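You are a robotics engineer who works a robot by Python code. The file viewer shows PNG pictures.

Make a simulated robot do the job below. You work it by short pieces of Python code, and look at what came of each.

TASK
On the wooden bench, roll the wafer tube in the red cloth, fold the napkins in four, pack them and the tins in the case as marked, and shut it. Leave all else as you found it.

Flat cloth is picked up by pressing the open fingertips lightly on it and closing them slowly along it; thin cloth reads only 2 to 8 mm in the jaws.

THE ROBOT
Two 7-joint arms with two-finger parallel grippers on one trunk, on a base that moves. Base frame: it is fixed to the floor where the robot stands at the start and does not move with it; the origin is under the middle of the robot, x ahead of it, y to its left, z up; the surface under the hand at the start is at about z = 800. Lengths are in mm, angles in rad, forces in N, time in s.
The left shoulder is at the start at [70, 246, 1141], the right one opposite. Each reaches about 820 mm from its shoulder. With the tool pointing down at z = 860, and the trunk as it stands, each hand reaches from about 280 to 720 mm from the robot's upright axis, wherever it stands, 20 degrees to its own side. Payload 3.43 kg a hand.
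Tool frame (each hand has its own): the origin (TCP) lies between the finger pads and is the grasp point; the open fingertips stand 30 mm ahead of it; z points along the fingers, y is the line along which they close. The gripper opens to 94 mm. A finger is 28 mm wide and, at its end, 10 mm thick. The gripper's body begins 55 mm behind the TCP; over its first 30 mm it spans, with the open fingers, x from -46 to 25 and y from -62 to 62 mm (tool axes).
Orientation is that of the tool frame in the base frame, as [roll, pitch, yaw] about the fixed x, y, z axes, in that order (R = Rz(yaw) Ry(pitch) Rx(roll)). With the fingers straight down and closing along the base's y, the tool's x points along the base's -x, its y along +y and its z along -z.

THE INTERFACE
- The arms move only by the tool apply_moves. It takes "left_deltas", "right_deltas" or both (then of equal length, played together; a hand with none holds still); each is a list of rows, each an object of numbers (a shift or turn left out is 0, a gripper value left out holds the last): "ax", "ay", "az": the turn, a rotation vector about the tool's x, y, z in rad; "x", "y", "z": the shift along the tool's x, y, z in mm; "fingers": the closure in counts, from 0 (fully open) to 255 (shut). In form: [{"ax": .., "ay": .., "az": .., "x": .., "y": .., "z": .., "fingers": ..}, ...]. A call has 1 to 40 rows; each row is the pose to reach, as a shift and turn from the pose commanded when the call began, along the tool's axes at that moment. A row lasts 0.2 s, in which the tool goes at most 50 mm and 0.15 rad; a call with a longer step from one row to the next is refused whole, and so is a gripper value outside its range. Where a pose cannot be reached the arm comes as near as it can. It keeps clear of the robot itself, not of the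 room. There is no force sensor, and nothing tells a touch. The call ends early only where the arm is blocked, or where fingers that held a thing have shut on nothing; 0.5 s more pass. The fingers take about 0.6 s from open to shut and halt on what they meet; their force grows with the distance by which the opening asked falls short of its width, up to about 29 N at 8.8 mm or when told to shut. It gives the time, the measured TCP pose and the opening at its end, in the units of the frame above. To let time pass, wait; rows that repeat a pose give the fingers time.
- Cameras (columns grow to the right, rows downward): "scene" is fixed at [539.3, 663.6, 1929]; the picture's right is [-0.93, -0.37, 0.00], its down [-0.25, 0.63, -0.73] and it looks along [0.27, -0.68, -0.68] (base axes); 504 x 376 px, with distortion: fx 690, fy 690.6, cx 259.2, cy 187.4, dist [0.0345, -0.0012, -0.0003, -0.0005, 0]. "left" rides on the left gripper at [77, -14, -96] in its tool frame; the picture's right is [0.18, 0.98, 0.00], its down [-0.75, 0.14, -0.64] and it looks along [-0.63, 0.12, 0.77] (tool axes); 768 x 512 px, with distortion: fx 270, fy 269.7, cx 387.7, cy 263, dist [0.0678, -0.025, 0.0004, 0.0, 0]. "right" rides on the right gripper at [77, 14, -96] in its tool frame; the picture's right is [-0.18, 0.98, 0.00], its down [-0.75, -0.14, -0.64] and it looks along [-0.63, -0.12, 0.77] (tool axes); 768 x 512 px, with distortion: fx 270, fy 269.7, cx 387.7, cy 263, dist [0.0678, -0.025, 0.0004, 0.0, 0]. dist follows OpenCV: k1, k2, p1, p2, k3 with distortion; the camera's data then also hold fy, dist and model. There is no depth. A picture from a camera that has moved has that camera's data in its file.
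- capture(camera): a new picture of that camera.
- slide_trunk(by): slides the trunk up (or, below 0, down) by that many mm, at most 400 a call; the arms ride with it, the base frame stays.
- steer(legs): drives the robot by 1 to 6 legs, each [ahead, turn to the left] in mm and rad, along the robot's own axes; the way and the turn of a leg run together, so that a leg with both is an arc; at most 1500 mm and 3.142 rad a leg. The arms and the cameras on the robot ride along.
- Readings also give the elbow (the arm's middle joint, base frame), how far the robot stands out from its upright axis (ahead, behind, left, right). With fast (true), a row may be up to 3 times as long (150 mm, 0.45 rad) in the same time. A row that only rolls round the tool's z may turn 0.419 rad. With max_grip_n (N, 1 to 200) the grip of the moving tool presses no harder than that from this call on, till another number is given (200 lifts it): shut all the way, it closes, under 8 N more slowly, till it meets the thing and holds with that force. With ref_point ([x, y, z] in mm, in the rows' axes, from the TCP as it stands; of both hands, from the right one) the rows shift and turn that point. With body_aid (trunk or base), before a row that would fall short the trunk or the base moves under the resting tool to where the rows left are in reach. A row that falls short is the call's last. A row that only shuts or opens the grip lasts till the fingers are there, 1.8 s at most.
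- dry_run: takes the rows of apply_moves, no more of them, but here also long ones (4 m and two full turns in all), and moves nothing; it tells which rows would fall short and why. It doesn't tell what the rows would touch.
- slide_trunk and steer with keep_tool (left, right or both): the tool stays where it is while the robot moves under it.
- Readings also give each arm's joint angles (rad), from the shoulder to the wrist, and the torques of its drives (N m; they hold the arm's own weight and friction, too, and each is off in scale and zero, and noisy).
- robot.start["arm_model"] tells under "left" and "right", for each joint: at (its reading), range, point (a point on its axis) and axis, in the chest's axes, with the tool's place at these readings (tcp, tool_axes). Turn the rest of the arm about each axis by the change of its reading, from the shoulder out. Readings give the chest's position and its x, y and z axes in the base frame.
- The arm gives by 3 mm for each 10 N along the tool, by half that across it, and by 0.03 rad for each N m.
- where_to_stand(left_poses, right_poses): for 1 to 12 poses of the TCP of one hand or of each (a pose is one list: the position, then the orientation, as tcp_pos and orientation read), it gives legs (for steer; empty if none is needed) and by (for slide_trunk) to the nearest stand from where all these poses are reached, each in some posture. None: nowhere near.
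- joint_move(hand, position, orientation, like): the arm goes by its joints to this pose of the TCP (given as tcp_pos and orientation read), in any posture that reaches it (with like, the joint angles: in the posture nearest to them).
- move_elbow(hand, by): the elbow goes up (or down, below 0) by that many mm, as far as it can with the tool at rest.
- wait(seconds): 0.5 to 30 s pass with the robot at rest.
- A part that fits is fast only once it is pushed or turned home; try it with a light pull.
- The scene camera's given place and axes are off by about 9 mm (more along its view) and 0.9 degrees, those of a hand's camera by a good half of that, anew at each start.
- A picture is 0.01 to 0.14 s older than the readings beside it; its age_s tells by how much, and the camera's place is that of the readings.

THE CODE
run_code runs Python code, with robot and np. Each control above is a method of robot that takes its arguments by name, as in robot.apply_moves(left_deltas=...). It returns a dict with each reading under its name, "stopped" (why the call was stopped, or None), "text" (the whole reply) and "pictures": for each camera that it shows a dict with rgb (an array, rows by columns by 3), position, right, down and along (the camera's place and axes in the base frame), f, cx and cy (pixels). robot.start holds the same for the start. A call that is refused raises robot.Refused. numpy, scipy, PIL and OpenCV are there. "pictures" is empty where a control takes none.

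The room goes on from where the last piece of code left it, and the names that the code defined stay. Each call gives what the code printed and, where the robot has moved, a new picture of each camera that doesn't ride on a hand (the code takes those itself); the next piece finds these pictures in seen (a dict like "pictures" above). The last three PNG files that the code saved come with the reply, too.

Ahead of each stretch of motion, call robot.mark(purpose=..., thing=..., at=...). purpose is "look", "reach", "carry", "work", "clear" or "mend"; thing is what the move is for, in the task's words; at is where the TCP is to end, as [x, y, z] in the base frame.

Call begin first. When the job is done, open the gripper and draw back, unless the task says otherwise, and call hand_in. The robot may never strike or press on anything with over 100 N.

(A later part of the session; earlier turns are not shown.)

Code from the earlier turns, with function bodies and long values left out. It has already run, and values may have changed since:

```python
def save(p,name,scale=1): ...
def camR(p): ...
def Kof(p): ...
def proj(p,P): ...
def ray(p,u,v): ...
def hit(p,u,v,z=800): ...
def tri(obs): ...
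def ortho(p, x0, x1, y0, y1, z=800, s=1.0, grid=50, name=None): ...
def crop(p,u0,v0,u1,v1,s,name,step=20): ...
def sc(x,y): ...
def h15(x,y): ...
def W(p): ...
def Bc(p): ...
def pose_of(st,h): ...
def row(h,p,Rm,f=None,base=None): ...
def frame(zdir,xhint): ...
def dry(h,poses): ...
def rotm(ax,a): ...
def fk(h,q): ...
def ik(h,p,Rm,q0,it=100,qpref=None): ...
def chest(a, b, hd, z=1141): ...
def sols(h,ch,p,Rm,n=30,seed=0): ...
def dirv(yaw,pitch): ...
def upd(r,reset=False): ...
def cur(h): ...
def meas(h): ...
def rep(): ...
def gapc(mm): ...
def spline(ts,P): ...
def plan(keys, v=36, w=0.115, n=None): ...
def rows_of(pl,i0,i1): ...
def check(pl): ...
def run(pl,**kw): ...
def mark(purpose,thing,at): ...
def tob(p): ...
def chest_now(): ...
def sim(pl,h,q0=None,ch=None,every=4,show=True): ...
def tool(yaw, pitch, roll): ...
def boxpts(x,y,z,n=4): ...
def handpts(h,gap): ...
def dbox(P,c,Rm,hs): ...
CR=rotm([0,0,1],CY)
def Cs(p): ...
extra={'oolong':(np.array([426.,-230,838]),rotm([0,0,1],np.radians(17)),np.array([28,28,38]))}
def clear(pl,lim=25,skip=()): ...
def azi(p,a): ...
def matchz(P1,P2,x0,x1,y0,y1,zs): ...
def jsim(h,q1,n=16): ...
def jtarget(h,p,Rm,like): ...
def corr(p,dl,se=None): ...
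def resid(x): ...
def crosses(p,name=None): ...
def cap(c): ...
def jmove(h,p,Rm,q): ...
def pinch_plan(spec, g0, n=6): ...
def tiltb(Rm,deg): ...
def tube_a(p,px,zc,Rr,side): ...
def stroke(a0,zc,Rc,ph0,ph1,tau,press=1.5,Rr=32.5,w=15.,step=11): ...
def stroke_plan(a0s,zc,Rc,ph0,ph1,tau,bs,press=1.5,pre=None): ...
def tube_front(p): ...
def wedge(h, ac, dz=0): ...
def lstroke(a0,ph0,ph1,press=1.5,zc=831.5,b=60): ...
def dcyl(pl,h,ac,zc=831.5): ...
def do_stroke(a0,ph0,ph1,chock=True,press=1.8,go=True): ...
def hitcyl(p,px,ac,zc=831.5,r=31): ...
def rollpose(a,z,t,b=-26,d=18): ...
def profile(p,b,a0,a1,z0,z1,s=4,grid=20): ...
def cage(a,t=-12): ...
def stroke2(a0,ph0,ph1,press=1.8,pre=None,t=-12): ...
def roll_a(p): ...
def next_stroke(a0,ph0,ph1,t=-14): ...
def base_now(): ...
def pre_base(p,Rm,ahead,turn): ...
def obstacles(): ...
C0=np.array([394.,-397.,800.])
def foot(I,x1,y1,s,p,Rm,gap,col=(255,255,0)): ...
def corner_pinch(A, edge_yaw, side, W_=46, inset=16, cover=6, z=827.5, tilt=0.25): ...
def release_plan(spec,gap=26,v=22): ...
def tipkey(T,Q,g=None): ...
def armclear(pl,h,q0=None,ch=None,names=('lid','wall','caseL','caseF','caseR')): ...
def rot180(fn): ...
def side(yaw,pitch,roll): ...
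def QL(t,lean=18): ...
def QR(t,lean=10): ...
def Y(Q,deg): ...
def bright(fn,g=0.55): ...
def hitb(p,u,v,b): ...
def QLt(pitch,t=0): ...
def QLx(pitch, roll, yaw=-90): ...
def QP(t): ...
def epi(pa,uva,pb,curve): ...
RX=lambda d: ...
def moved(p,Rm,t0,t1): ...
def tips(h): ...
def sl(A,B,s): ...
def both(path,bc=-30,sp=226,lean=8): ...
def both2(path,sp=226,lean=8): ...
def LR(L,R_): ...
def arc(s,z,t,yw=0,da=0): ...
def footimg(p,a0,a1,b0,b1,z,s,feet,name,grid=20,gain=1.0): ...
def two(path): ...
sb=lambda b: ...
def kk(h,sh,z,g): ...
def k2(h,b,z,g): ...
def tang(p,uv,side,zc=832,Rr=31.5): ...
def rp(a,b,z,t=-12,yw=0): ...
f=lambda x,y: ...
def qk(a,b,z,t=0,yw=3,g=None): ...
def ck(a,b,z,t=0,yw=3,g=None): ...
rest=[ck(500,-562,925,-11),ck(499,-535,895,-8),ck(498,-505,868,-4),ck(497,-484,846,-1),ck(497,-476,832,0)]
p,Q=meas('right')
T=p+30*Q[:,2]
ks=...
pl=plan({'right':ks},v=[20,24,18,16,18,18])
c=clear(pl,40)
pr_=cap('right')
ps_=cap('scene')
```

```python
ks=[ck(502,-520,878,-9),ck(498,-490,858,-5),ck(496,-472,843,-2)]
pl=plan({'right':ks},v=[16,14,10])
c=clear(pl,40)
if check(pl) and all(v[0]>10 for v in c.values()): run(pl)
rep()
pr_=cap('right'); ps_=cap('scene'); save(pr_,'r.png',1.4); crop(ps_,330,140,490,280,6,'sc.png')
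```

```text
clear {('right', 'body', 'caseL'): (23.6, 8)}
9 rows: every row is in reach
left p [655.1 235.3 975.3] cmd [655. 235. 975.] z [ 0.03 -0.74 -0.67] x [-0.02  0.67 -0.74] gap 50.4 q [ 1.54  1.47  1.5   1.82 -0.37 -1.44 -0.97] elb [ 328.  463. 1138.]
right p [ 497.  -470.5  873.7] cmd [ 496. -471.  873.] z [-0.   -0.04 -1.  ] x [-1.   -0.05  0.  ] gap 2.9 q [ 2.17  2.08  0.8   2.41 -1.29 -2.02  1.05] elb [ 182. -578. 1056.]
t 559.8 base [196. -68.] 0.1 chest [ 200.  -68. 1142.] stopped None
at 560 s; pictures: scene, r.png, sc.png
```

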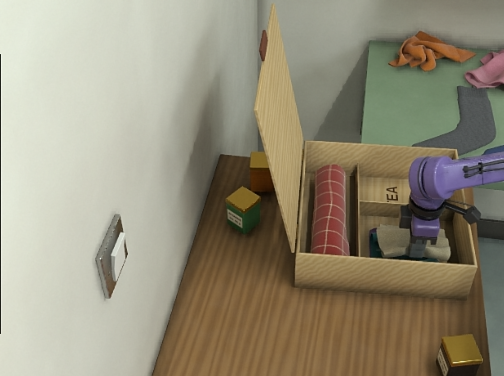

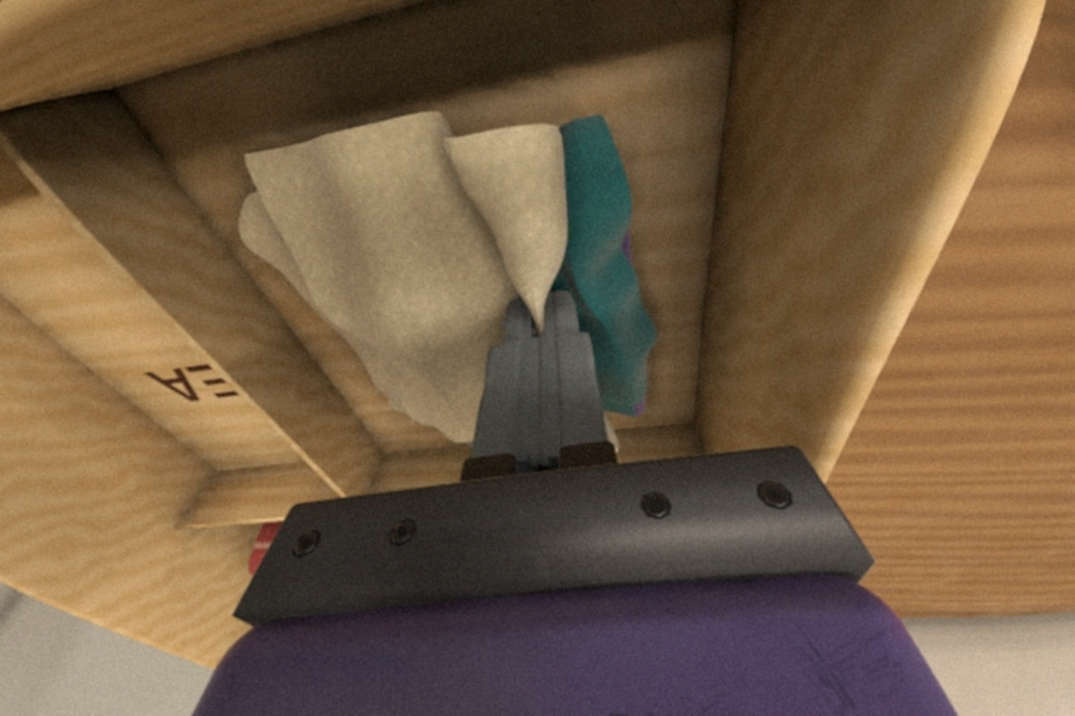

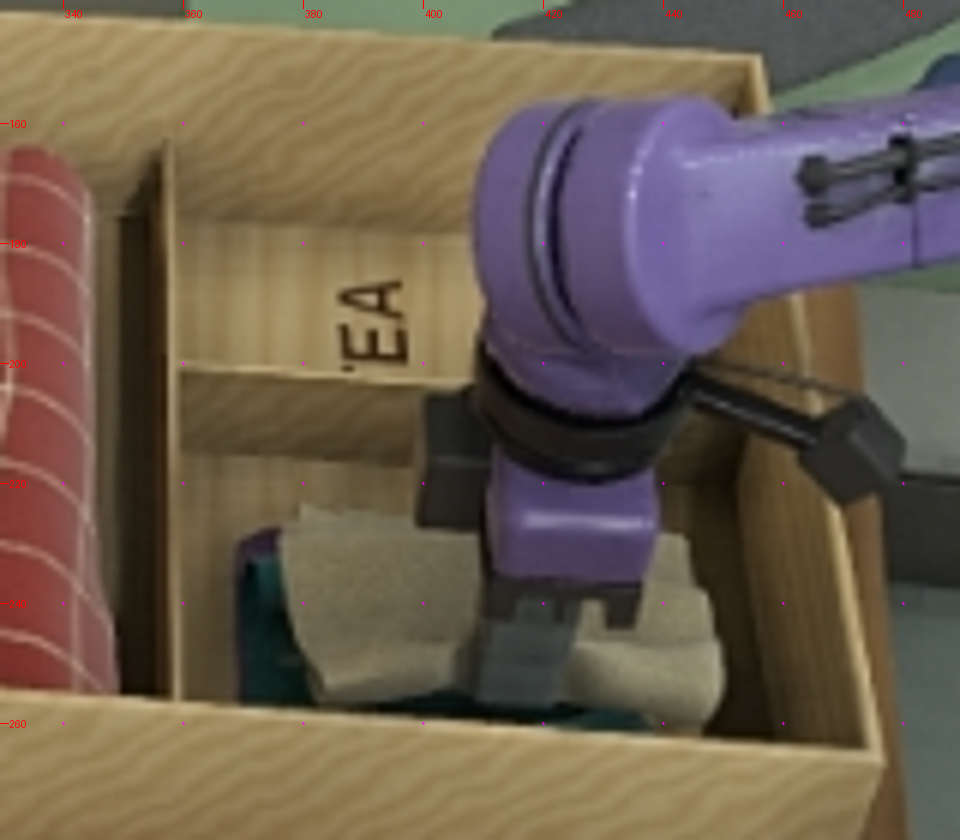

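```python
pl=plan({'right':[ck(496,-468,833,0),ck(495,-452,832,0,g=38),ck(495,-452,846,0,g=40),ck(500,-462,900,0,g=42),ck(525,-465,950,0,g=50)]},v=[6,4,8,24,26],n=[0,5,0,0,0])
c=clear(pl,30)
mark('clear','cream napkin',pl['right'][-1][0])
if check(pl) and all(v[0]>8 for v in c.values()): run(pl)
rep()
pr_=cap('right'); ps_=cap('scene'); save(pr_,'r.png',1.4); footimg(pr_,390,630,-620,-380,835,4,[],'o1.png',20,gain=1.3); crop(ps_,340,190,470,280,7,'sc.png')
```

```text
clear {('right', 'body', 'caseL'): (13.0, 5), ('right', 'fing', 'caseL'): (18.2, 8)}
15 rows: every row is in reach
left p [655.1 235.4 975.3] cmd [655. 235. 975.] z [ 0.03 -0.74 -0.67] x [-0.02  0.67 -0.74] gap 50.4 q [ 1.54  1.47  1.5   1.82 -0.37 -1.44 -0.97] elb [ 328.  463. 1138.]
right p [ 526.4 -463.9  981. ] cmd [ 525. -465.  980.] z [ 0.   -0.01 -1.  ] x [-1.   -0.05  0.  ] gap 50.7 q [ 2.15  1.87  1.15  2.35 -0.79 -2.24  1.27] elb [ 228. -599. 1099.]
t 563.5 base [196. -68.] 0.1 chest [ 200.  -68. 1142.] stopped None
at 564 s; pictures: scene, r.png, o1.png, sc.png
```

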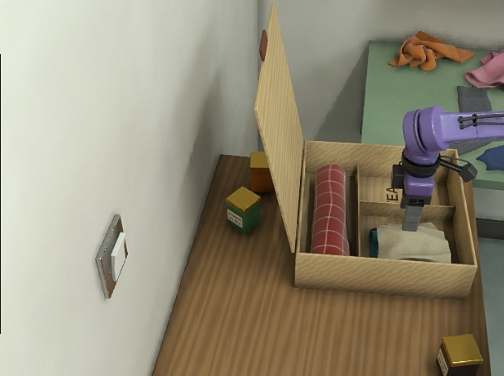

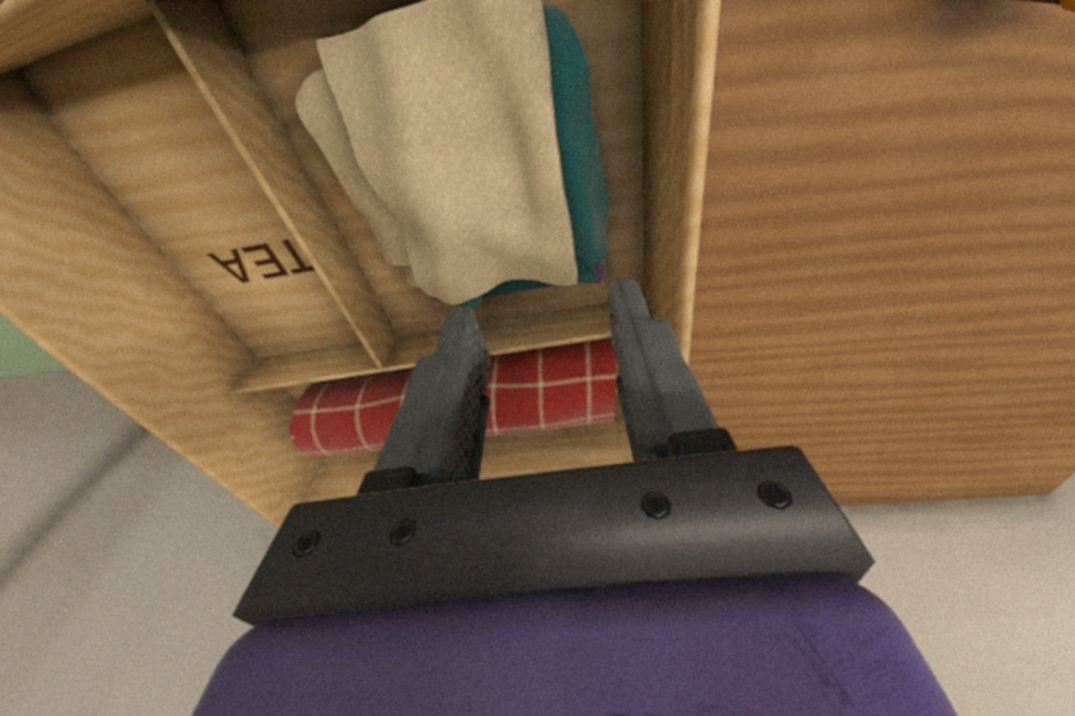

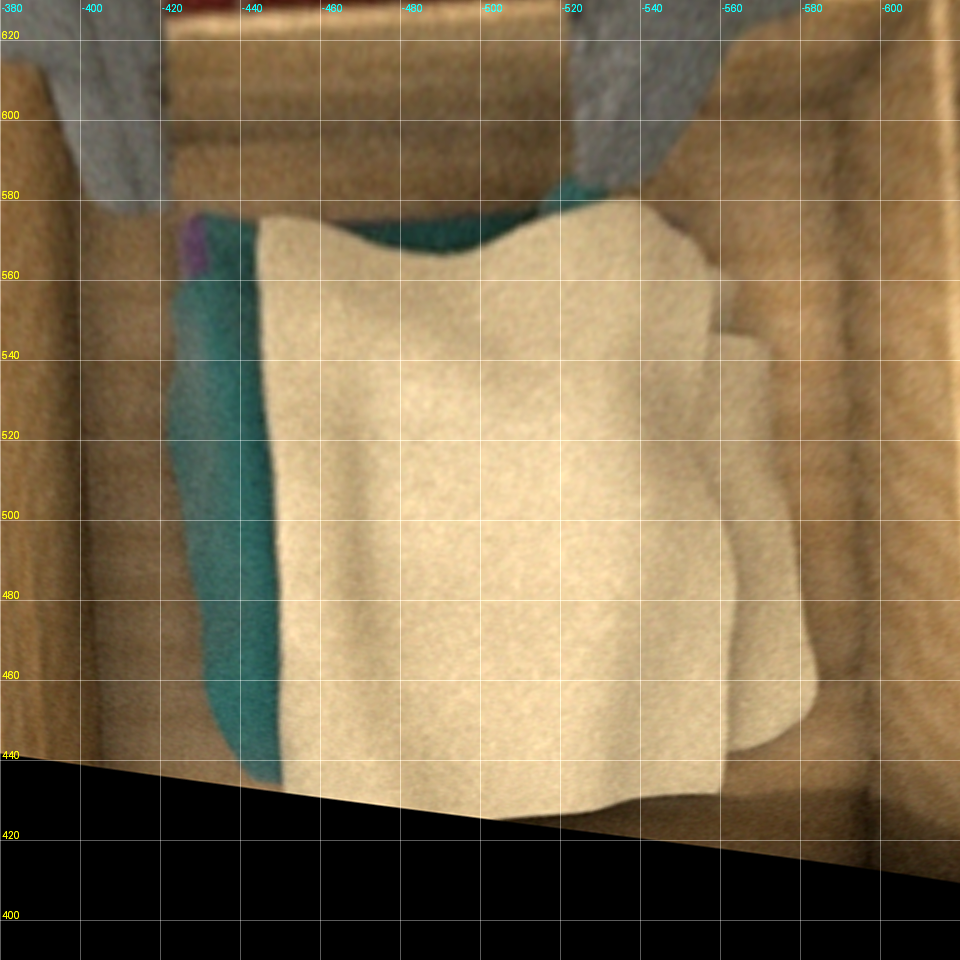

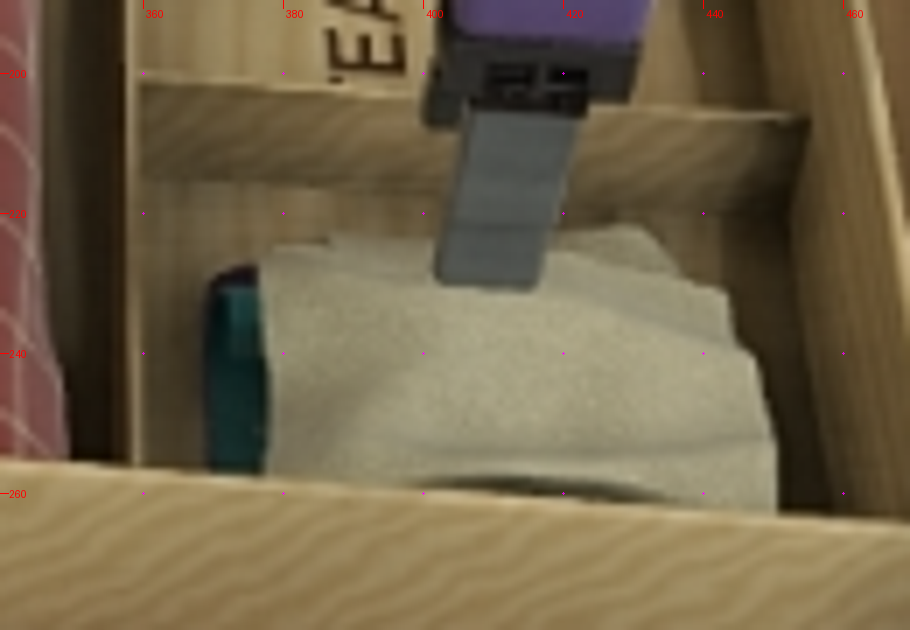

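```python
extra['stack']=(np.array([505.,-505,828]),np.eye(3),np.array([82,82,24]))
def lidpt(r,ang,y=0,n_=3):
    a=np.radians(ang); u=np.array([-np.cos(a),0,np.sin(a)]); n=np.array([np.sin(a),0,np.cos(a)])
    return Cs(np.array([352,y,106])+u*r+n*n_),CR@u,CR@n
def lidgrip(ang,r=270,y=-2,yaw=0):
    P,u,n=lidpt(r,ang,y); z=CR@np.array([0,-1.,0]); Q=frame(z,-u)
    return P,rotm(n,np.radians(yaw))@Q
poses={'orange':(np.array([848,-678,857.]),tool(13,70,0)),'green':(np.array([872,-544,857.]),tool(-33,70,0)),
       'far slot':(np.array([584,-670,863.]),tool(3,70,0)),'far slot up':(np.array([584,-670,985.]),tool(3,70,0)),'mid slot up':(np.array([518,-674,985.]),tool(3,70,0)),
       'side':(np.array([500,-830,1060.]),tool(-20,70,0)),
       'oolong':(np.array([426,-230,857.]),tool(17,90,0)),'oolong2':(np.array([426,-230,857.]),tool(107,90,0)),'near slot':(np.array([452,-678,863.]),tool(3,90,0))}
for bb in (-215,-260):
  ch=chest(204,bb,0,1259); lid_ang=20; O=obstacles(); print('base b',bb)
  for k,(p,Q) in poses.items():
    S=sols('right',ch,p,Q,n=10); out=[]
    for q,P in S:
        seg=np.concatenate([np.linspace(P[i],P[i+1],8) for i in (2,3,4)]); out.append((round(float(dbox(seg,*O['lid']).min()-52)),q.round(1).tolist()))
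    sh=ch[0]+np.array([70,-246,0]); print(k,'dist',round(float(np.linalg.norm(p-190*Q[:,2]-sh))),len(S),sorted(out)[:1],sorted(out)[-1:])
  for ang in (103,60,20,3):
    p,Q=lidgrip(ang); S=sols('left',ch,p,Q,n=8); print('lid',ang,p.round(),round(float(np.linalg.norm(p-190*Q[:,2]-ch[0]-np.array([70,246,0])))),len(S),[q.round(1).tolist() for q,P in S[:2]])
lid_ang=103
```

```text
base b -215
orange dist 604 7 [(18, [0.8, 0.2, -2.5, 0.7, -0.5, 1.5, -1.2])] [(71, [1.6, 0.6, 0.3, 0.7, 2.8, 0.7, -0.9])]
green dist 590 7 [(17, [0.8, 0.4, 2.5, 0.9, -0.0, 1.5, 0.4])] [(87, [1.7, 0.1, 0.0, 0.9, -0.3, -0.6, -2.2])]
far slot dist 390 4 [(-13, [1.5, 1.7, 0.9, 2.0, 0.9, 0.7, 0.3])] [(-13, [2.4, 0.9, -0.3, 2.0, -2.8, -0.2, -1.2])]
far slot up dist 338 6 [(68, [2.4, 2.2, 0.7, 2.2, -1.6, -1.6, -2.5])] [(101, [2.8, 0.6, -0.6, 2.2, -2.8, 0.1, -1.2])]
mid slot up dist 297 7 [(57, [-0.6, 0.4, -2.4, 2.4, 0.1, 2.1, -0.9])] [(82, [2.1, -0.1, -0.9, 2.4, -1.6, 1.2, -2.6])]
side dist 385 4 [(120, [-0.5, 0.7, -2.0, 2.0, 0.2, 2.2, -0.8])] [(162, [2.9, 0.5, -1.1, 2.0, -2.7, 0.5, -1.4])]
oolong dist 348 4 [(-44, [0.5, 0.5, 1.7, 2.2, -0.2, 2.2, 0.5])] [(48, [-0.2, 0.2, 2.2, 2.2, -1.0, 2.4, -0.3])]
oolong2 dist 348 4 [(-50, [0.5, 0.5, 1.6, 2.2, -0.2, 2.1, -1.0])] [(102, [1.8, -0.2, 0.7, 2.2, 1.0, 0.8, 0.3])]
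near slot dist 348 4 [(-26, [2.0, 2.2, 0.6, 2.2, -1.7, -1.5, -2.6])] [(-25, [2.4, 0.7, -0.6, 2.2, -2.7, -0.0, -1.4])]
lid 103 [ 809. -377. 1168.] 576 6 [[1.8, 0.0, 0.9, 1.0, -2.4, 1.0, 0.9], [1.3, 0.1, 1.7, 1.0, -0.0, -0.8, -1.2]]
lid 60 [ 613. -388. 1141.] 418 6 [[1.5, 0.4, 1.3, 1.9, -1.9, 0.3, -0.5], [1.1, 0.4, 1.7, 1.9, -0.6, -0.1, -1.9]]
lid 20 [ 493. -394. 1001.] 407 6 [[1.1, 0.4, 1.2, 1.9, -1.7, 0.5, -2.0], [0.9, 0.4, 1.4, 1.9, -1.8, 0.3, -1.9]]
lid 3 [ 477. -395.  923.] 453 6 [[0.9, 0.3, 1.1, 1.7, -2.0, 0.6, -2.1], [0.8, 0.3, 1.2, 1.7, -2.1, 0.5, -2.0]]
base b -260
orange dist 588 7 [(-2, [0.7, 0.1, -2.5, 0.9, -0.6, 1.6, -1.2])] [(71, [1.7, 0.5, 0.3, 0.9, 2.8, 0.6, -0.8])]
green dist 588 7 [(12, [0.8, 0.3, 2.5, 0.9, -0.1, 1.5, 0.4])] [(87, [1.7, 0.0, -0.0, 0.9, -0.2, -0.6, -2.1])]
far slot dist 368 6 [(-13, [-0.2, 1.7, 2.5, 2.1, -2.1, -0.7, -2.1])] [(-13, [2.5, 1.3, -0.2, 2.1, -2.2, -0.5, -2.0])]
far slot up dist 312 4 [(68, [2.4, 2.2, 0.6, 2.3, -1.6, -1.6, -2.4])] [(101, [2.8, 0.5, -0.5, 2.3, -2.8, -0.0, -1.1])]
mid slot up dist 266 4 [(58, [-0.6, 0.4, -2.5, 2.5, 0.1, 2.1, -0.8])] [(82, [2.2, -0.3, -0.8, 2.5, -1.5, 1.1, -2.6])]
side dist 345 3 [(122, [-0.6, 0.6, -2.1, 2.2, 0.2, 2.2, -0.7])] [(162, [2.9, 0.4, -1.0, 2.2, -2.6, 0.4, -1.4])]
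oolong dist 380 5 [(-32, [0.4, 0.3, 1.8, 2.0, -0.4, 2.3, 0.3])] [(107, [1.9, -0.4, 0.7, 2.0, -1.5, -0.7, -0.9])]
oolong2 dist 380 5 [(-47, [0.5, 0.3, 1.6, 2.0, -0.2, 2.2, -1.0])] [(107, [1.9, -0.4, 0.7, 2.0, -1.5, -0.7, -2.5])]
near slot dist 322 5 [(-26, [-0.5, 2.1, 2.5, 2.3, 1.0, 0.5, 0.8])] [(-25, [2.3, 0.7, -0.5, 2.3, -2.6, -0.2, -1.3])]
lid 103 [ 809. -377. 1168.] 561 6 [[1.8, 0.1, 0.9, 1.1, -2.4, 1.0, 0.9], [1.3, 0.3, 1.7, 1.1, 0.0, -0.8, -1.2]]
lid 60 [ 613. -388. 1141.] 395 6 [[1.6, 0.5, 1.2, 2.0, -2.0, 0.4, -0.5], [1.1, 0.6, 1.7, 2.0, -0.5, -0.2, -1.9]]
lid 20 [ 493. -394. 1001.] 383 6 [[1.1, 0.5, 1.1, 2.0, -1.8, 0.5, -1.9], [0.3, 0.5, 1.9, 2.0, -1.2, -0.3, -2.5]]
lid 3 [ 477. -395.  923.] 432 6 [[0.9, 0.4, 1.1, 1.8, -2.1, 0.6, -2.0], [-0.2, 0.3, 2.3, 1.8, -1.2, -0.8, -3.0]]
at 564 s; pictures: none, as the robot has not moved
```

```python
def drive(legs):
    (x,y,_),h=base_now()
    for L,t in legs:
        for i in range(50):
            h+=t/100; x+=L/50*np.cos(h); y+=L/50*np.sin(h); h+=t/100
        print(round(x),round(y),round(np.degrees(h)))
legs=[[-70,0.55],[-118,0],[0,-1.1],[124,0],[70,0.548]]
drive(legs)
mark('reach','tins',[430,-230,900])
r=robot.slide_trunk(by=116); upd(r,True); print(r['stopped'])
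r=robot.steer(legs=legs); upd(r,True); last=r; print(r['stopped'],r['text'][:200]); rep()
pl_=cap('left'); pr_=cap('right'); save(pl_,'l.png',1.4); save(pr_,'r.png',1.4)
```

```text
130 -87 32
29 -149 32
29 -149 -31
135 -213 -31
202 -232 0
None
None t: 573.5
left_tcp_pos: [625.8, 216.3, 1092.3]
left_orientation: [3.14, 0.836, 1.827]
left_finger_gap: 50.4
left_joint angles: [1.496, 1.468, 1.541, 1.82, -0.368, -1.443, -0.965]
left_joint torques: [9
left p [ 658.4   70.  1092.3] cmd [ 658.4   70.  1092.3] z [ 0.02 -0.74 -0.67] x [-0.02  0.67 -0.74] gap 50.4 q [ 1.5   1.47  1.54  1.82 -0.37 -1.44 -0.96] elb [ 332.  300. 1253.]
right p [ 526.9 -629.1 1096.8] cmd [ 526.9 -629.1 1096.8] z [ 0. -0. -1.] x [-1.   -0.05 -0.  ] gap 50.7 q [ 2.19  1.88  1.12  2.35 -0.78 -2.26  1.28] elb [ 228. -762. 1212.]
t 573.5 base [ 202. -231.] 0.0 chest [ 202. -232. 1259.] stopped None
at 573 s; pictures: scene, l.png, r.png
```

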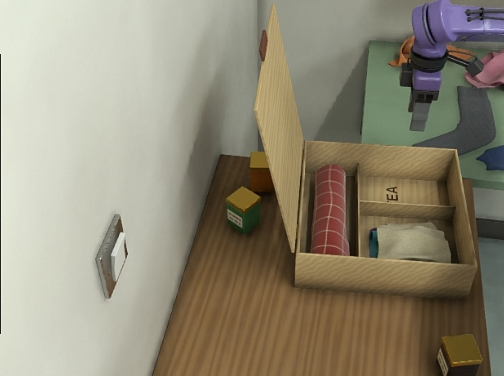

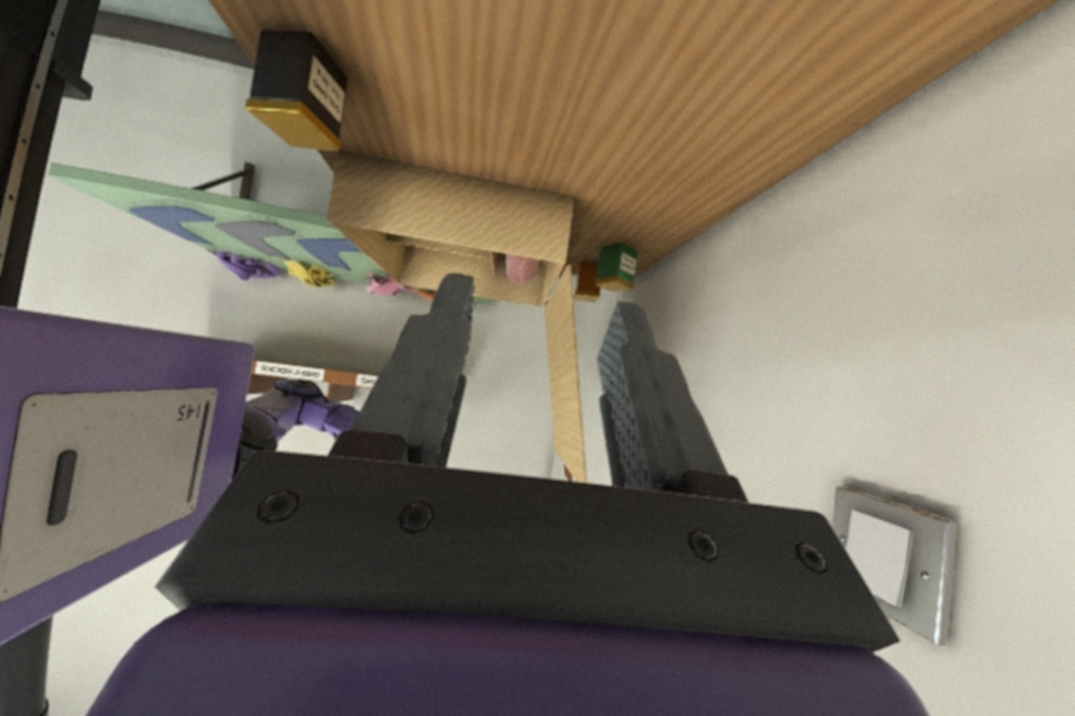

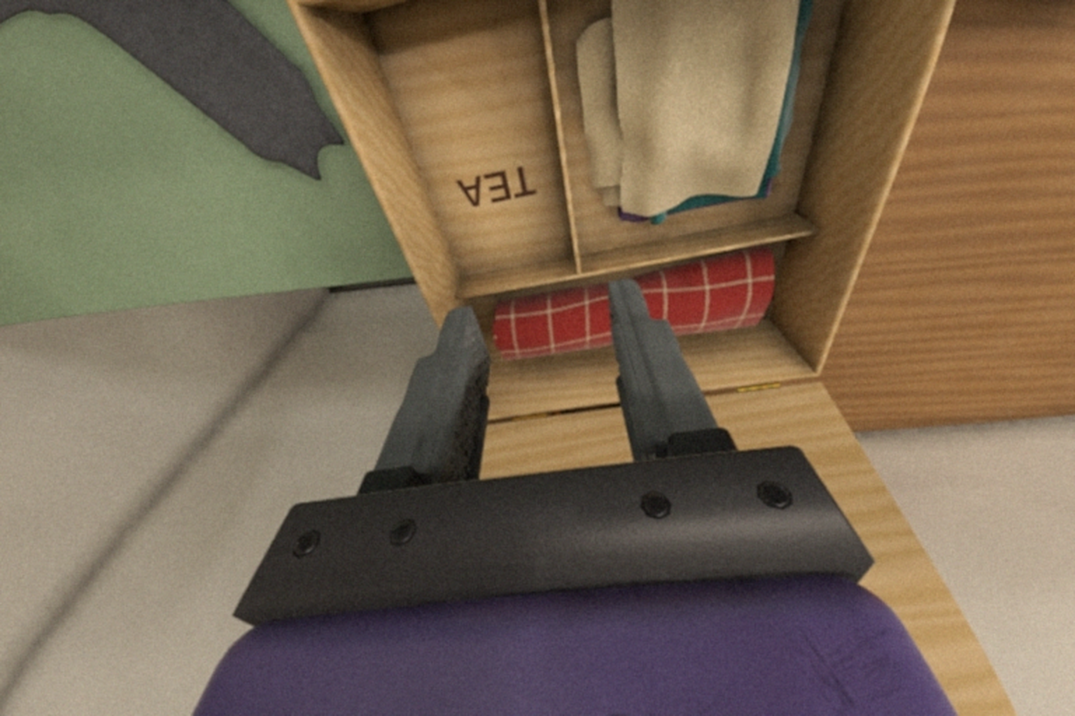

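```python
rep()
ps=cap('scene'); pl_=cap('left'); pr_=cap('right')
save(ps,'s.png',2); save(pl_,'l.png',1); save(pr_,'r.png',1)
```

```text
left p [ 658.4   70.  1092.3] cmd [ 658.4   70.  1092.3] z [ 0.02 -0.74 -0.67] x [-0.02  0.67 -0.74] gap 50.4 q [ 1.5   1.47  1.54  1.82 -0.37 -1.44 -0.96] elb [ 332.  300. 1253.]
right p [ 526.9 -629.1 1096.8] cmd [ 526.9 -629.1 1096.8] z [ 0. -0. -1.] x [-1.   -0.05 -0.  ] gap 50.7 q [ 2.19  1.88  1.12  2.35 -0.78 -2.26  1.28] elb [ 228. -762. 1212.]
t 573.5 base [ 202. -231.] 0.0 chest [ 202. -232. 1259.] stopped None
at 573 s; pictures: s.png, l.png, r.png
```

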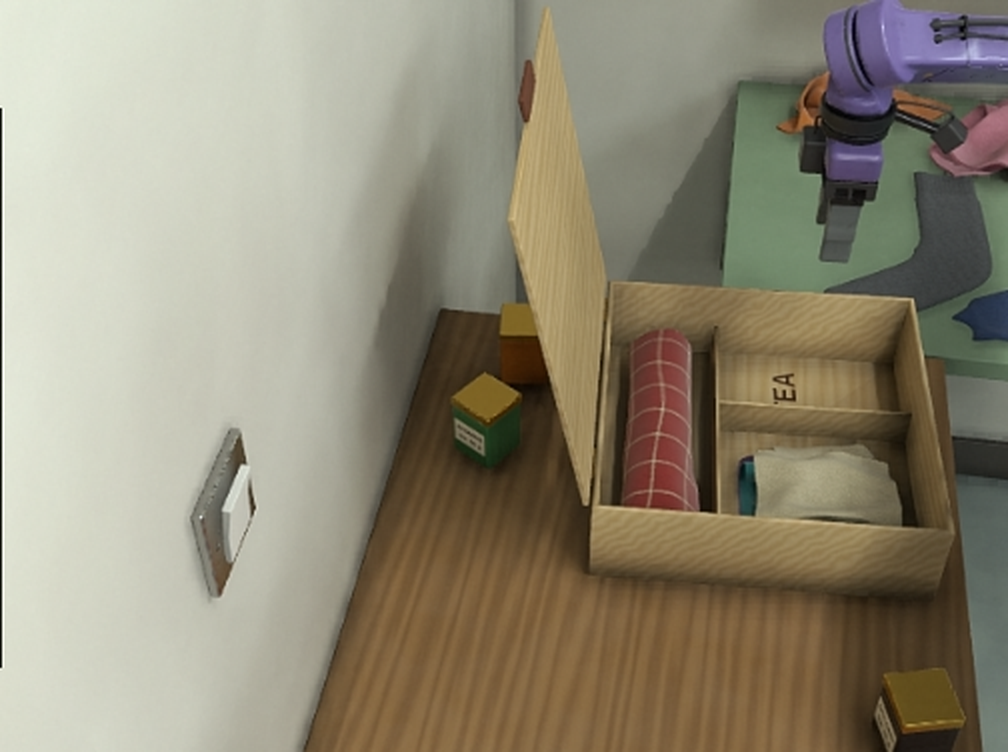

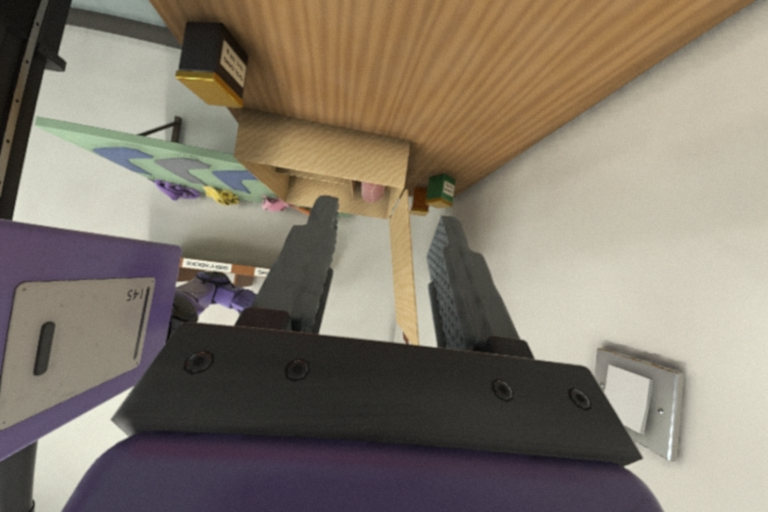

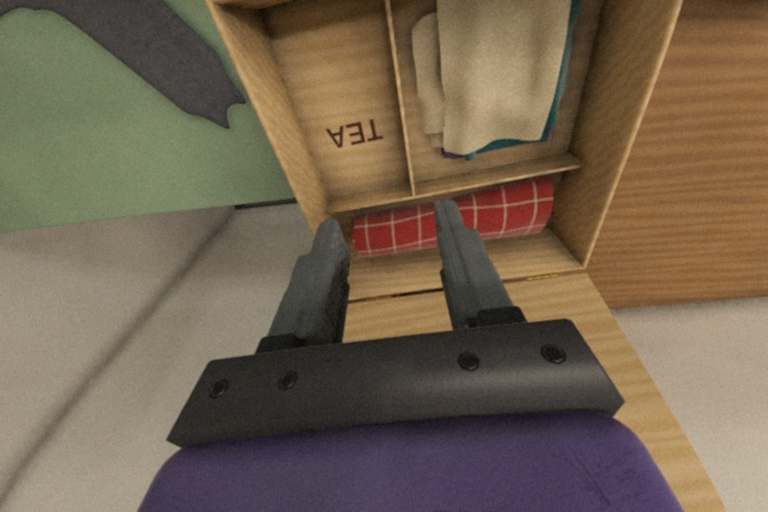

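```python
ortho(pr_,380,800,-800,-340,903,2,20,'o1.png')
ortho(pr_,380,800,-800,-340,848,2,20,'o2.png')
crop(pl_,150,0,290,130,6,'c1.png',10)
```

```text
at 573 s; pictures: o1.png, o2.png, c1.png
```

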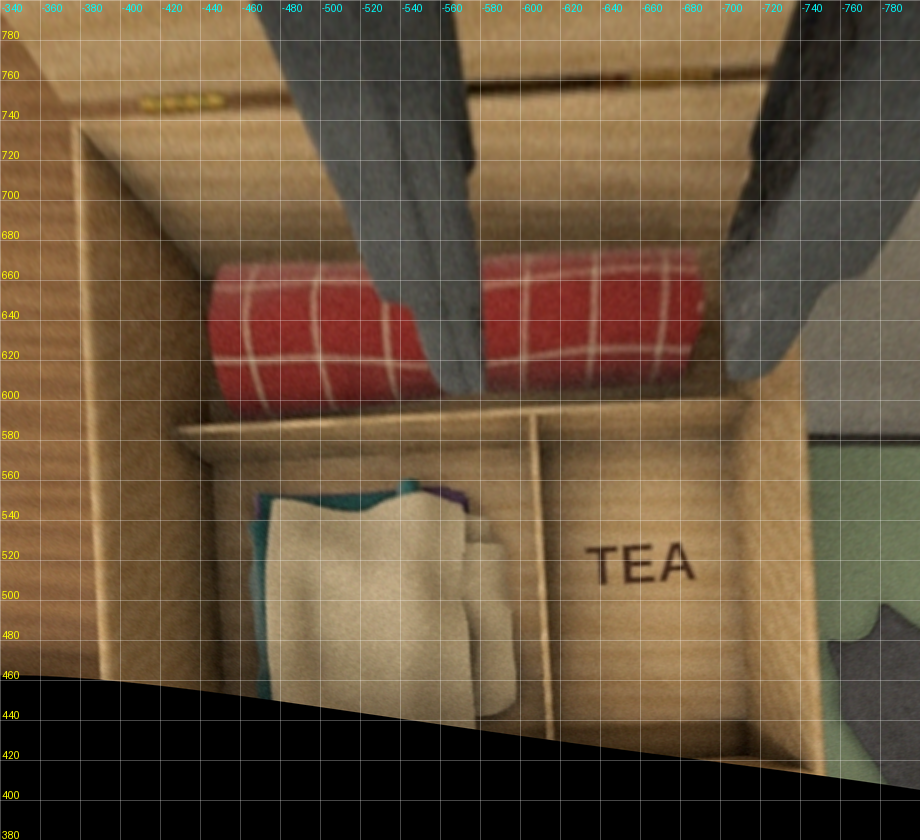

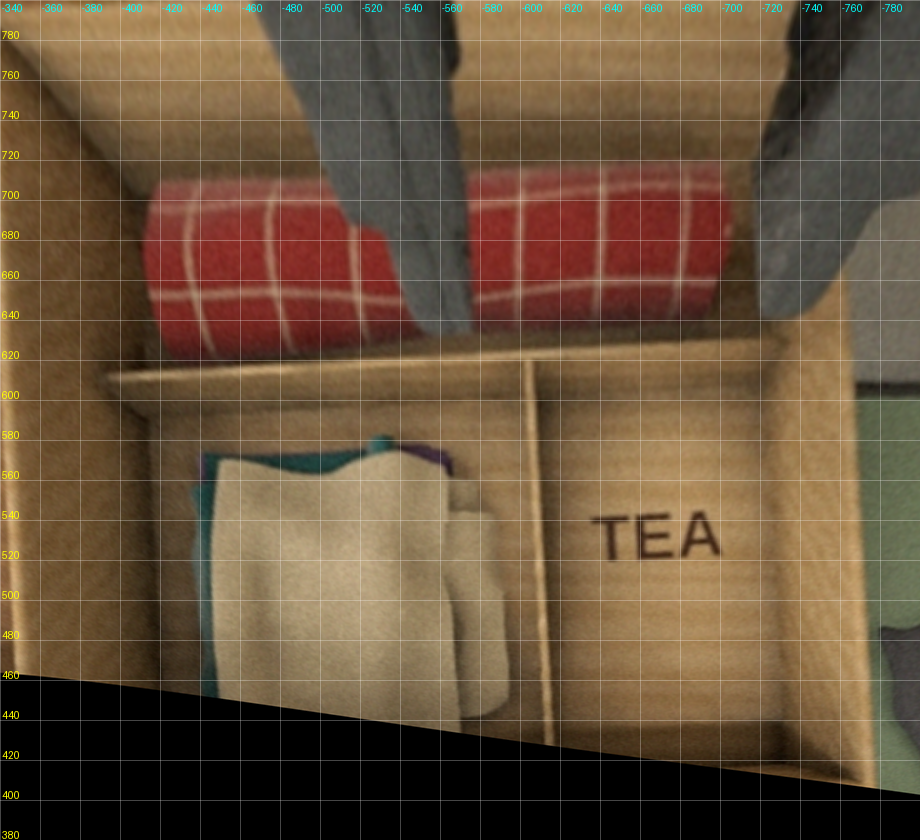

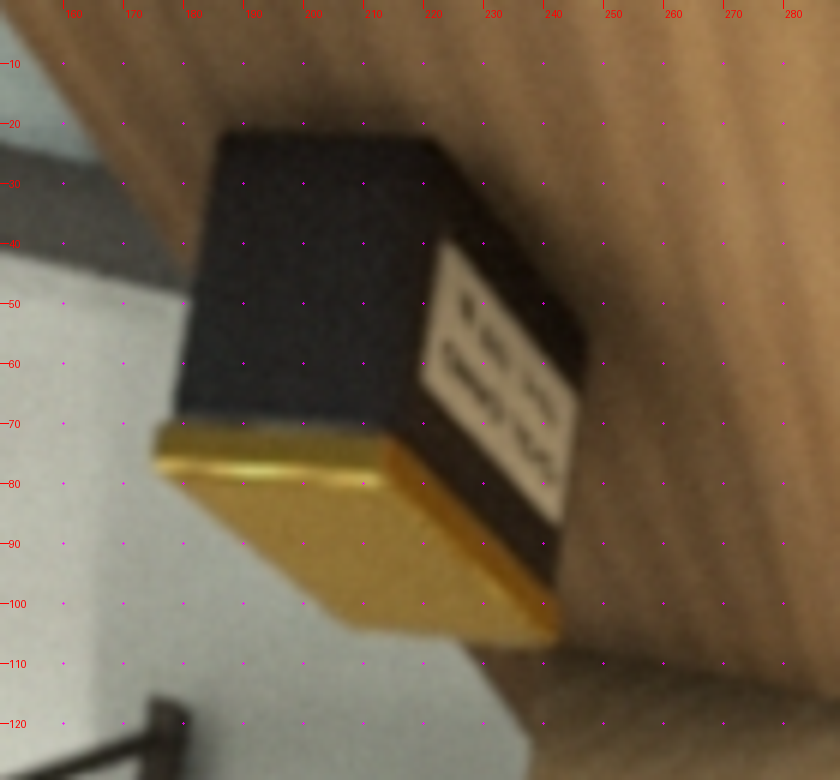

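```python
for uv in [(186,21.5),(221.5,22.5),(247,55)]: print('bot',hit(pl_,*uv,800).round(1))
for uv in [(175,77.5),(213,79.5),(242.5,106.5),(207.5,104)]: print('top',hit(pl_,*uv,877).round(1))
print(C0, extra.keys()); 
for p in ([6,-223,0],[6,-352,0],[217,-223,0],[217,-352,0]): print(Cs(p).round())
print(robot.start['arm_model']['right'])
```

```text
bot [ 390.1 -209.6  800. ]
bot [ 439.6 -195.5  800. ]
bot [ 454.2 -244.6  800. ]
top [ 387.7 -210.2  877. ]
top [ 440.5 -194.3  877. ]
top [ 457.8 -245.2  877. ]
top [ 403.  -261.6  877. ]
[ 394. -397.  800.] dict_keys(['oolong', 'switch', 'rollc', 'stack'])
[ 412. -619.  800.]
[ 418. -748.  800.]
[ 622. -608.  800.]
[ 629. -737.  800.]
{'at': [2.96043, -0.29758, -0.40282, 2.09631, 0.73548, -1.20375, -0.25203], 'range': [[-1.15192, 2.96706], [-0.40143, 2.56563], [-2.56563, 2.56563], [0.03491, 2.51327], [-2.86234, 2.86234], [-2.86234, 2.86234], [-3.00197, 3.00197]], 'point': [[69.8, -177.1, 0.1], [69.8, -246.3, 0.1], [84.8, -220.9, 81.8], [147.1, -172.6, 270.8], [241.7, -221.1, 238.8], [404.2, -328.3, 121.1], [404.4, -328.3, 66.1]], 'axis': [[0.0, -1.0, -0.0001], [0.9837, 0.0, -0.1801], [0.1722, 0.2932, 0.9404], [0.3371, 0.8795, -0.3359], [0.7144, -0.4713, -0.5172], [-0.2155, -0.8385, -0.5004], [0.0026, -0.0004, -1.0]], 'slides': [False, False, False, False, False, False, False], 'tcp': [404.7, -328.4, -68.9], 'tool_axes': [[-1.0, 0.001, -0.0026], [0.001, 1.0, -0.0003], [0.0026, -0.0004, -1.0]]}
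at 573 s; pictures: none, as the robot has not moved
```

```python
OO=np.array([422.3,-227.8,857])
print(extra['oolong'])
for name,mids,Qg in [('A',[tool(100,90,0)],tool(16.8,90,0)),('B',[tool(280,90,0)],tool(16.8,90,0)),('C',[tool(145,90,0)],tool(106.8,90,0)),('D',[tool(235,90,0)],tool(286.8,90,0))]:
    pl=plan({'right':[((490,-430,1060),mids[0],70),(OO+[0,0,110],Qg,80),(OO,Qg,80)]},v=[36,36,25],w=0.13)
    print(name); check(pl); clear(pl,30); sim(pl,'right',every=5)
```

```text
(array([ 426., -230.,  838.]), array([[ 0.96, -0.29,  0.  ],
       [ 0.29,  0.96,  0.  ],
       [ 0.  ,  0.  ,  1.  ]]), array([28, 28, 38]))
A
29 rows: right hand would fall short: row 7, 8, 9, 10, 11, 12, 13, 14, 15, 16, 17, 18, 19, 20, 21, 22, 23, 24, 25, 26, 27, 28, 29 (row 7: joint 1, 4 at its end (1 is at the shoulder); short by 21.0 mm and 0.122 rad; another posture of the arm reaches the last pose; with body_aid the robot looks for a place from which the rows are in reach)
clear {('right', 'fing', 'oolong'): (8.8, 28), ('right', 'fing', 'bench'): (27.0, 28)}
0 [ 525. -621. 1095.] [ 2.17  1.87  1.13  2.37 -0.79 -2.24  1.41] [ 230. -763. 1214.] 0.0 0.0
5 [ 513. -545. 1083.] [ 2.08  1.71  1.13  2.49 -0.87 -2.05  2.19] [ 265. -769. 1240.] 9.5 0.03
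10 [ 494. -447. 1064.] [ 2.19  1.33  0.94  2.49 -0.99 -1.73  2.98] [ 357. -754. 1298.] 45.0 0.06
15 [ 465. -348. 1039.] [ 2.87  0.01  0.59  2.49 -0.33 -0.44  2.98] [ 373. -466. 1531.] 43.0 0.08
20 [ 431. -250. 1000.] [ 2.95 -0.38  0.93  2.4   0.67 -0.37  2.98] [ 339. -349. 1510.] 28.5 0.12
25 [ 422. -228.  922.] [ 2.81 -0.38  0.89  2.3   0.96 -0.18  2.98] [ 374. -350. 1499.] 110.4 0.3
28 [ 422. -228.  857.] [ 2.01 -0.38  0.69  2.11  1.25  0.54  2.  ] [ 518. -354. 1350.] 8.5 0.03
B
32 rows: right hand would fall short: row 8, 9, 10, 11, 12, 13, 14, 15, 16, 17, 18, 19, 20, 21, 22, 23, 24, 25, 26 (row 8: joint 1, 4 at its end (1 is at the shoulder); short by 18.0 mm and 0.122 rad; another posture of the arm reaches the last pose; with body_aid the robot looks for a place from which the rows are in reach)
clear {('right', 'fing', 'oolong'): (8.8, 31), ('right', 'fing', 'bench'): (27.0, 31)}
0 [ 526. -622. 1096.] [ 2.21  1.88  1.1   2.37 -0.79 -2.26  1.18] [ 230. -763. 1211.] 0.0 0.0
5 [ 515. -561. 1086.] [ 2.28  1.78  0.96  2.49 -0.84 -2.15  0.73] [ 255. -767. 1222.] 1.0 0.0
10 [ 500. -478. 1071.] [ 2.29  1.47  0.85  2.49 -0.95 -1.84  0.3 ] [ 322. -765. 1277.] 38.0 0.11
15 [ 481. -396. 1052.] [ 2.13  1.04  0.98  2.49 -1.06 -1.53 -0.08] [ 422. -716. 1334.] 47.4 0.12
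20 [ 447. -295. 1023.] [ 1.91  0.51  1.16  2.49 -1.17 -1.41 -0.33] [ 526. -597. 1336.] 0.9 0.0
25 [ 423. -230.  978.] [ 1.71  0.21  1.19  2.33 -1.3  -1.45 -0.78] [ 559. -513. 1287.] 0.0 0.0
30 [ 422. -228.  870.] [ 1.45  0.15  0.99  2.14 -1.64 -1.36 -0.92] [ 558. -497. 1209.] 0.0 0.0
31 [ 422. -228.  857.] [ 1.42  0.14  0.97  2.11 -1.67 -1.34 -0.93] [ 556. -495. 1200.] 0.0 0.0
C
18 rows: right hand would fall short: row 3, 4, 5, 6, 7, 8, 9, 10, 11, 12, 13, 14, 15, 16, 17, 18 (row 3: joint 4 at its end (1 is at the shoulder); short by 8.0 mm and 0.017 rad; another posture of the arm reaches the last pose; with body_aid the robot looks for a place from which the rows are in reach)
clear {('right', 'fing', 'oolong'): (9.1, 17), ('right', 'fing', 'bench'): (27.0, 17)}
0 [ 523. -609. 1094.] [ 2.17  1.85  1.12  2.4  -0.8  -2.22  1.43] [ 233. -764. 1216.] 0.0 0.0
5 [ 490. -430. 1060.] [ 2.07  1.25  1.04  2.49 -1.02 -1.7   2.45] [ 379. -746. 1300.] 46.5 0.13
10 [ 433. -255.  999.] [ 2.57 -0.16  0.9   2.4  -0.83 -0.49  2.98] [ 439. -411. 1487.] 0.0 0.0
15 [ 422. -228.  892.] [ 2.53 -0.38  0.77  2.22 -0.71 -0.06  2.98] [ 439. -352. 1460.] 94.3 0.29
17 [ 422. -228.  857.] [ 2.44 -0.38  0.67  2.18 -0.5   0.04  2.73] [ 459. -354. 1443.] 121.4 0.4
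D
20 rows: right hand would fall short: row 5, 6, 7, 8, 9, 10, 11, 12, 13, 14, 15, 16, 17, 18, 19, 20 (row 5: joint 4 at its end (1 is at the shoulder); short by 31.0 mm and 0.122 rad; another posture of the arm reaches the last pose; with body_aid the robot looks for a place from which the rows are in reach)
clear {('right', 'fing', 'oolong'): (9.1, 19), ('right', 'fing', 'bench'): (27.0, 19)}
0 [ 525. -616. 1095.] [ 2.21  1.87  1.09  2.39 -0.79 -2.25  1.2 ] [ 232. -763. 1212.] 0.0 0.0
5 [ 502. -488. 1073.] [ 2.24  1.52  0.92  2.49 -0.94 -1.89  0.93] [ 312. -767. 1268.] 34.6 0.1
10 [ 457. -324. 1029.] [ 1.98  0.65  1.1   2.49 -1.16 -1.4   0.87] [ 503. -633. 1344.] 20.4 0.05
15 [ 422. -228.  946.] [ 1.69  0.16  1.09  2.28 -1.41 -1.36  0.66] [ 562. -498. 1279.] 0.0 0.0
19 [ 422. -228.  857.] [ 1.49  0.1   0.93  2.11 -1.67 -1.27  0.65] [ 560. -483. 1217.] 0.0 0.0
at 573 s; pictures: scene
```

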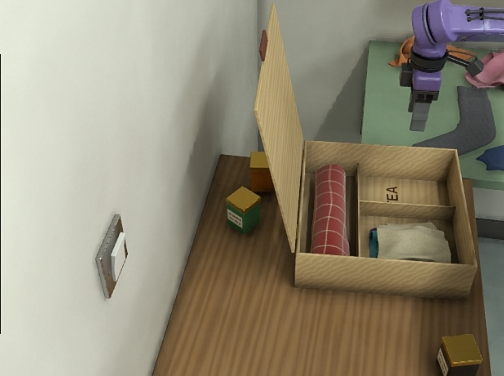

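```python
Qg=tool(286.8,90,0)
extra['oolong']=(np.array([422.3,-227.8,838.]),rotm([0,0,1],np.radians(16.8)),np.array([27.5,27.5,38.5]))
k=[((560,-500,1020),tool(222,90,0),62),((520,-350,985),tool(258,90,0),76),(OO+[0,0,85],Qg,80)]
pl=plan({'right':k},v=[36,36,32],w=0.13)
check(pl); clear(pl,30); sim(pl,'right',every=3); armclear(pl,'right')
Qp=tool(3.4,90,0); S1=Cs([6+36,-287,0]); print(S1)
k2=k+[(OO,Qg,80),(OO+[8,-5,90],Qg,52),((520,-350,990),tool(305,90,0),None),((555,-500,992),tool(332,90,0),None),((470,-665,985),Qp,None),((S1[0],S1[1],864),Qp,None)]
pl2=plan({'right':k2},v=32,w=0.13)
check(pl2); clear(pl2,30); sim(pl2,'right',every=3); armclear(pl2,'right')
```

```text
17 rows: every row is in reach
clear {}
0 [ 531. -617. 1089.] [ 2.21  1.85  1.06  2.37 -0.83 -2.21  1.17] [ 236. -764. 1214.] 0.0 0.0
3 [ 552. -552. 1046.] [ 2.23  1.59  0.83  2.38 -1.05 -1.85  0.87] [ 296. -769. 1252.] 0.0 0.0
6 [ 558. -472. 1012.] [ 2.11  1.21  0.81  2.37 -1.19 -1.51  0.68] [ 386. -742. 1303.] 0.0 0.0
9 [ 531. -377.  992.] [ 1.96  0.83  0.92  2.38 -1.26 -1.35  0.63] [ 475. -677. 1323.] 0.0 0.0
12 [ 487. -299.  968.] [ 1.83  0.49  1.01  2.35 -1.35 -1.3   0.66] [ 534. -593. 1313.] 0.0 0.0
15 [ 431. -237.  945.] [ 1.73  0.18  1.06  2.29 -1.41 -1.31  0.7 ] [ 560. -506. 1289.] 0.0 0.0
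16 [ 422. -228.  942.] [ 1.71  0.14  1.07  2.27 -1.42 -1.32  0.66] [ 561. -493. 1284.] 0.0 0.0
arm right {} q end [ 1.71  0.14  1.07  2.27 -1.42 -1.32  0.66]
[ 450.96 -681.41  800.  ]
43 rows: every row is in reach
clear {('right', 'fing', 'oolong'): (7.0, 20), ('right', 'fing', 'bench'): (27.0, 19), ('right', 'fing', 'caseF'): (21.7, 42), ('right', 'fing', 'caseR'): (22.9, 42), ('right', 'fing', 'div2'): (26.0, 42), ('right', 'body', 'caseR'): (15.3, 42), ('right', 'body', 'caseF'): (15.4, 42)}
0 [ 531. -617. 1089.] [ 2.21  1.85  1.06  2.37 -0.83 -2.21  1.17] [ 236. -764. 1214.] 0.0 0.0
3 [ 552. -552. 1046.] [ 2.23  1.59  0.83  2.38 -1.05 -1.85  0.87] [ 296. -769. 1252.] 0.0 0.0
6 [ 558. -472. 1012.] [ 2.11  1.21  0.81  2.37 -1.19 -1.51  0.68] [ 386. -742. 1303.] 0.0 0.0
9 [ 531. -377.  992.] [ 1.96  0.83  0.92  2.38 -1.26 -1.35  0.63] [ 475. -677. 1323.] 0.0 0.0
12 [ 485. -297.  973.] [ 1.84  0.49  1.02  2.36 -1.33 -1.3   0.67] [ 534. -592. 1316.] 0.0 0.0
15 [ 428. -233.  953.] [ 1.74  0.17  1.08  2.3  -1.38 -1.31  0.71] [ 560. -502. 1295.] 0.0 0.0
18 [ 422. -228.  876.] [ 1.56  0.09  0.94  2.15 -1.61 -1.25  0.66] [ 562. -480. 1239.] 0.0 0.0
21 [ 426. -230.  917.] [ 1.66  0.13  1.01  2.23 -1.49 -1.28  0.64] [ 562. -491. 1270.] 0.0 0.0
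24 [ 460. -264.  972.] [ 1.8   0.35  1.08  2.34 -1.33 -1.33  0.35] [ 549. -553. 1308.] 0.0 0.0
27 [ 520. -350.  990.] [ 1.86  0.75  1.02  2.38 -1.27 -1.4  -0.2 ] [ 495. -659. 1310.] 0.0 0.0
30 [ 548. -439.  992.] [ 1.89  1.12  0.96  2.38 -1.27 -1.49 -0.79] [ 417. -729. 1289.] 0.0 0.0
33 [ 550. -531.  992.] [ 1.93  1.49  0.93  2.37 -1.27 -1.62 -1.37] [ 321. -765. 1258.] 0.0 0.0
36 [ 498. -629.  989.] [ 1.94  2.    0.97  2.4  -1.29 -1.83 -1.98] [ 187. -752. 1208.] 0.0 0.0
39 [ 463. -671.  966.] [ 1.94  2.22  0.95  2.38 -1.38 -1.83 -2.38] [ 133. -724. 1187.] 0.0 0.0
42 [ 451. -681.  864.] [ 2.03  2.23  0.6   2.2  -1.72 -1.53 -2.56] [ 136. -718. 1165.] 0.0 0.0
arm right {} q end [ 2.03  2.23  0.6   2.2  -1.72 -1.53 -2.56]
at 573 s; pictures: scene
```

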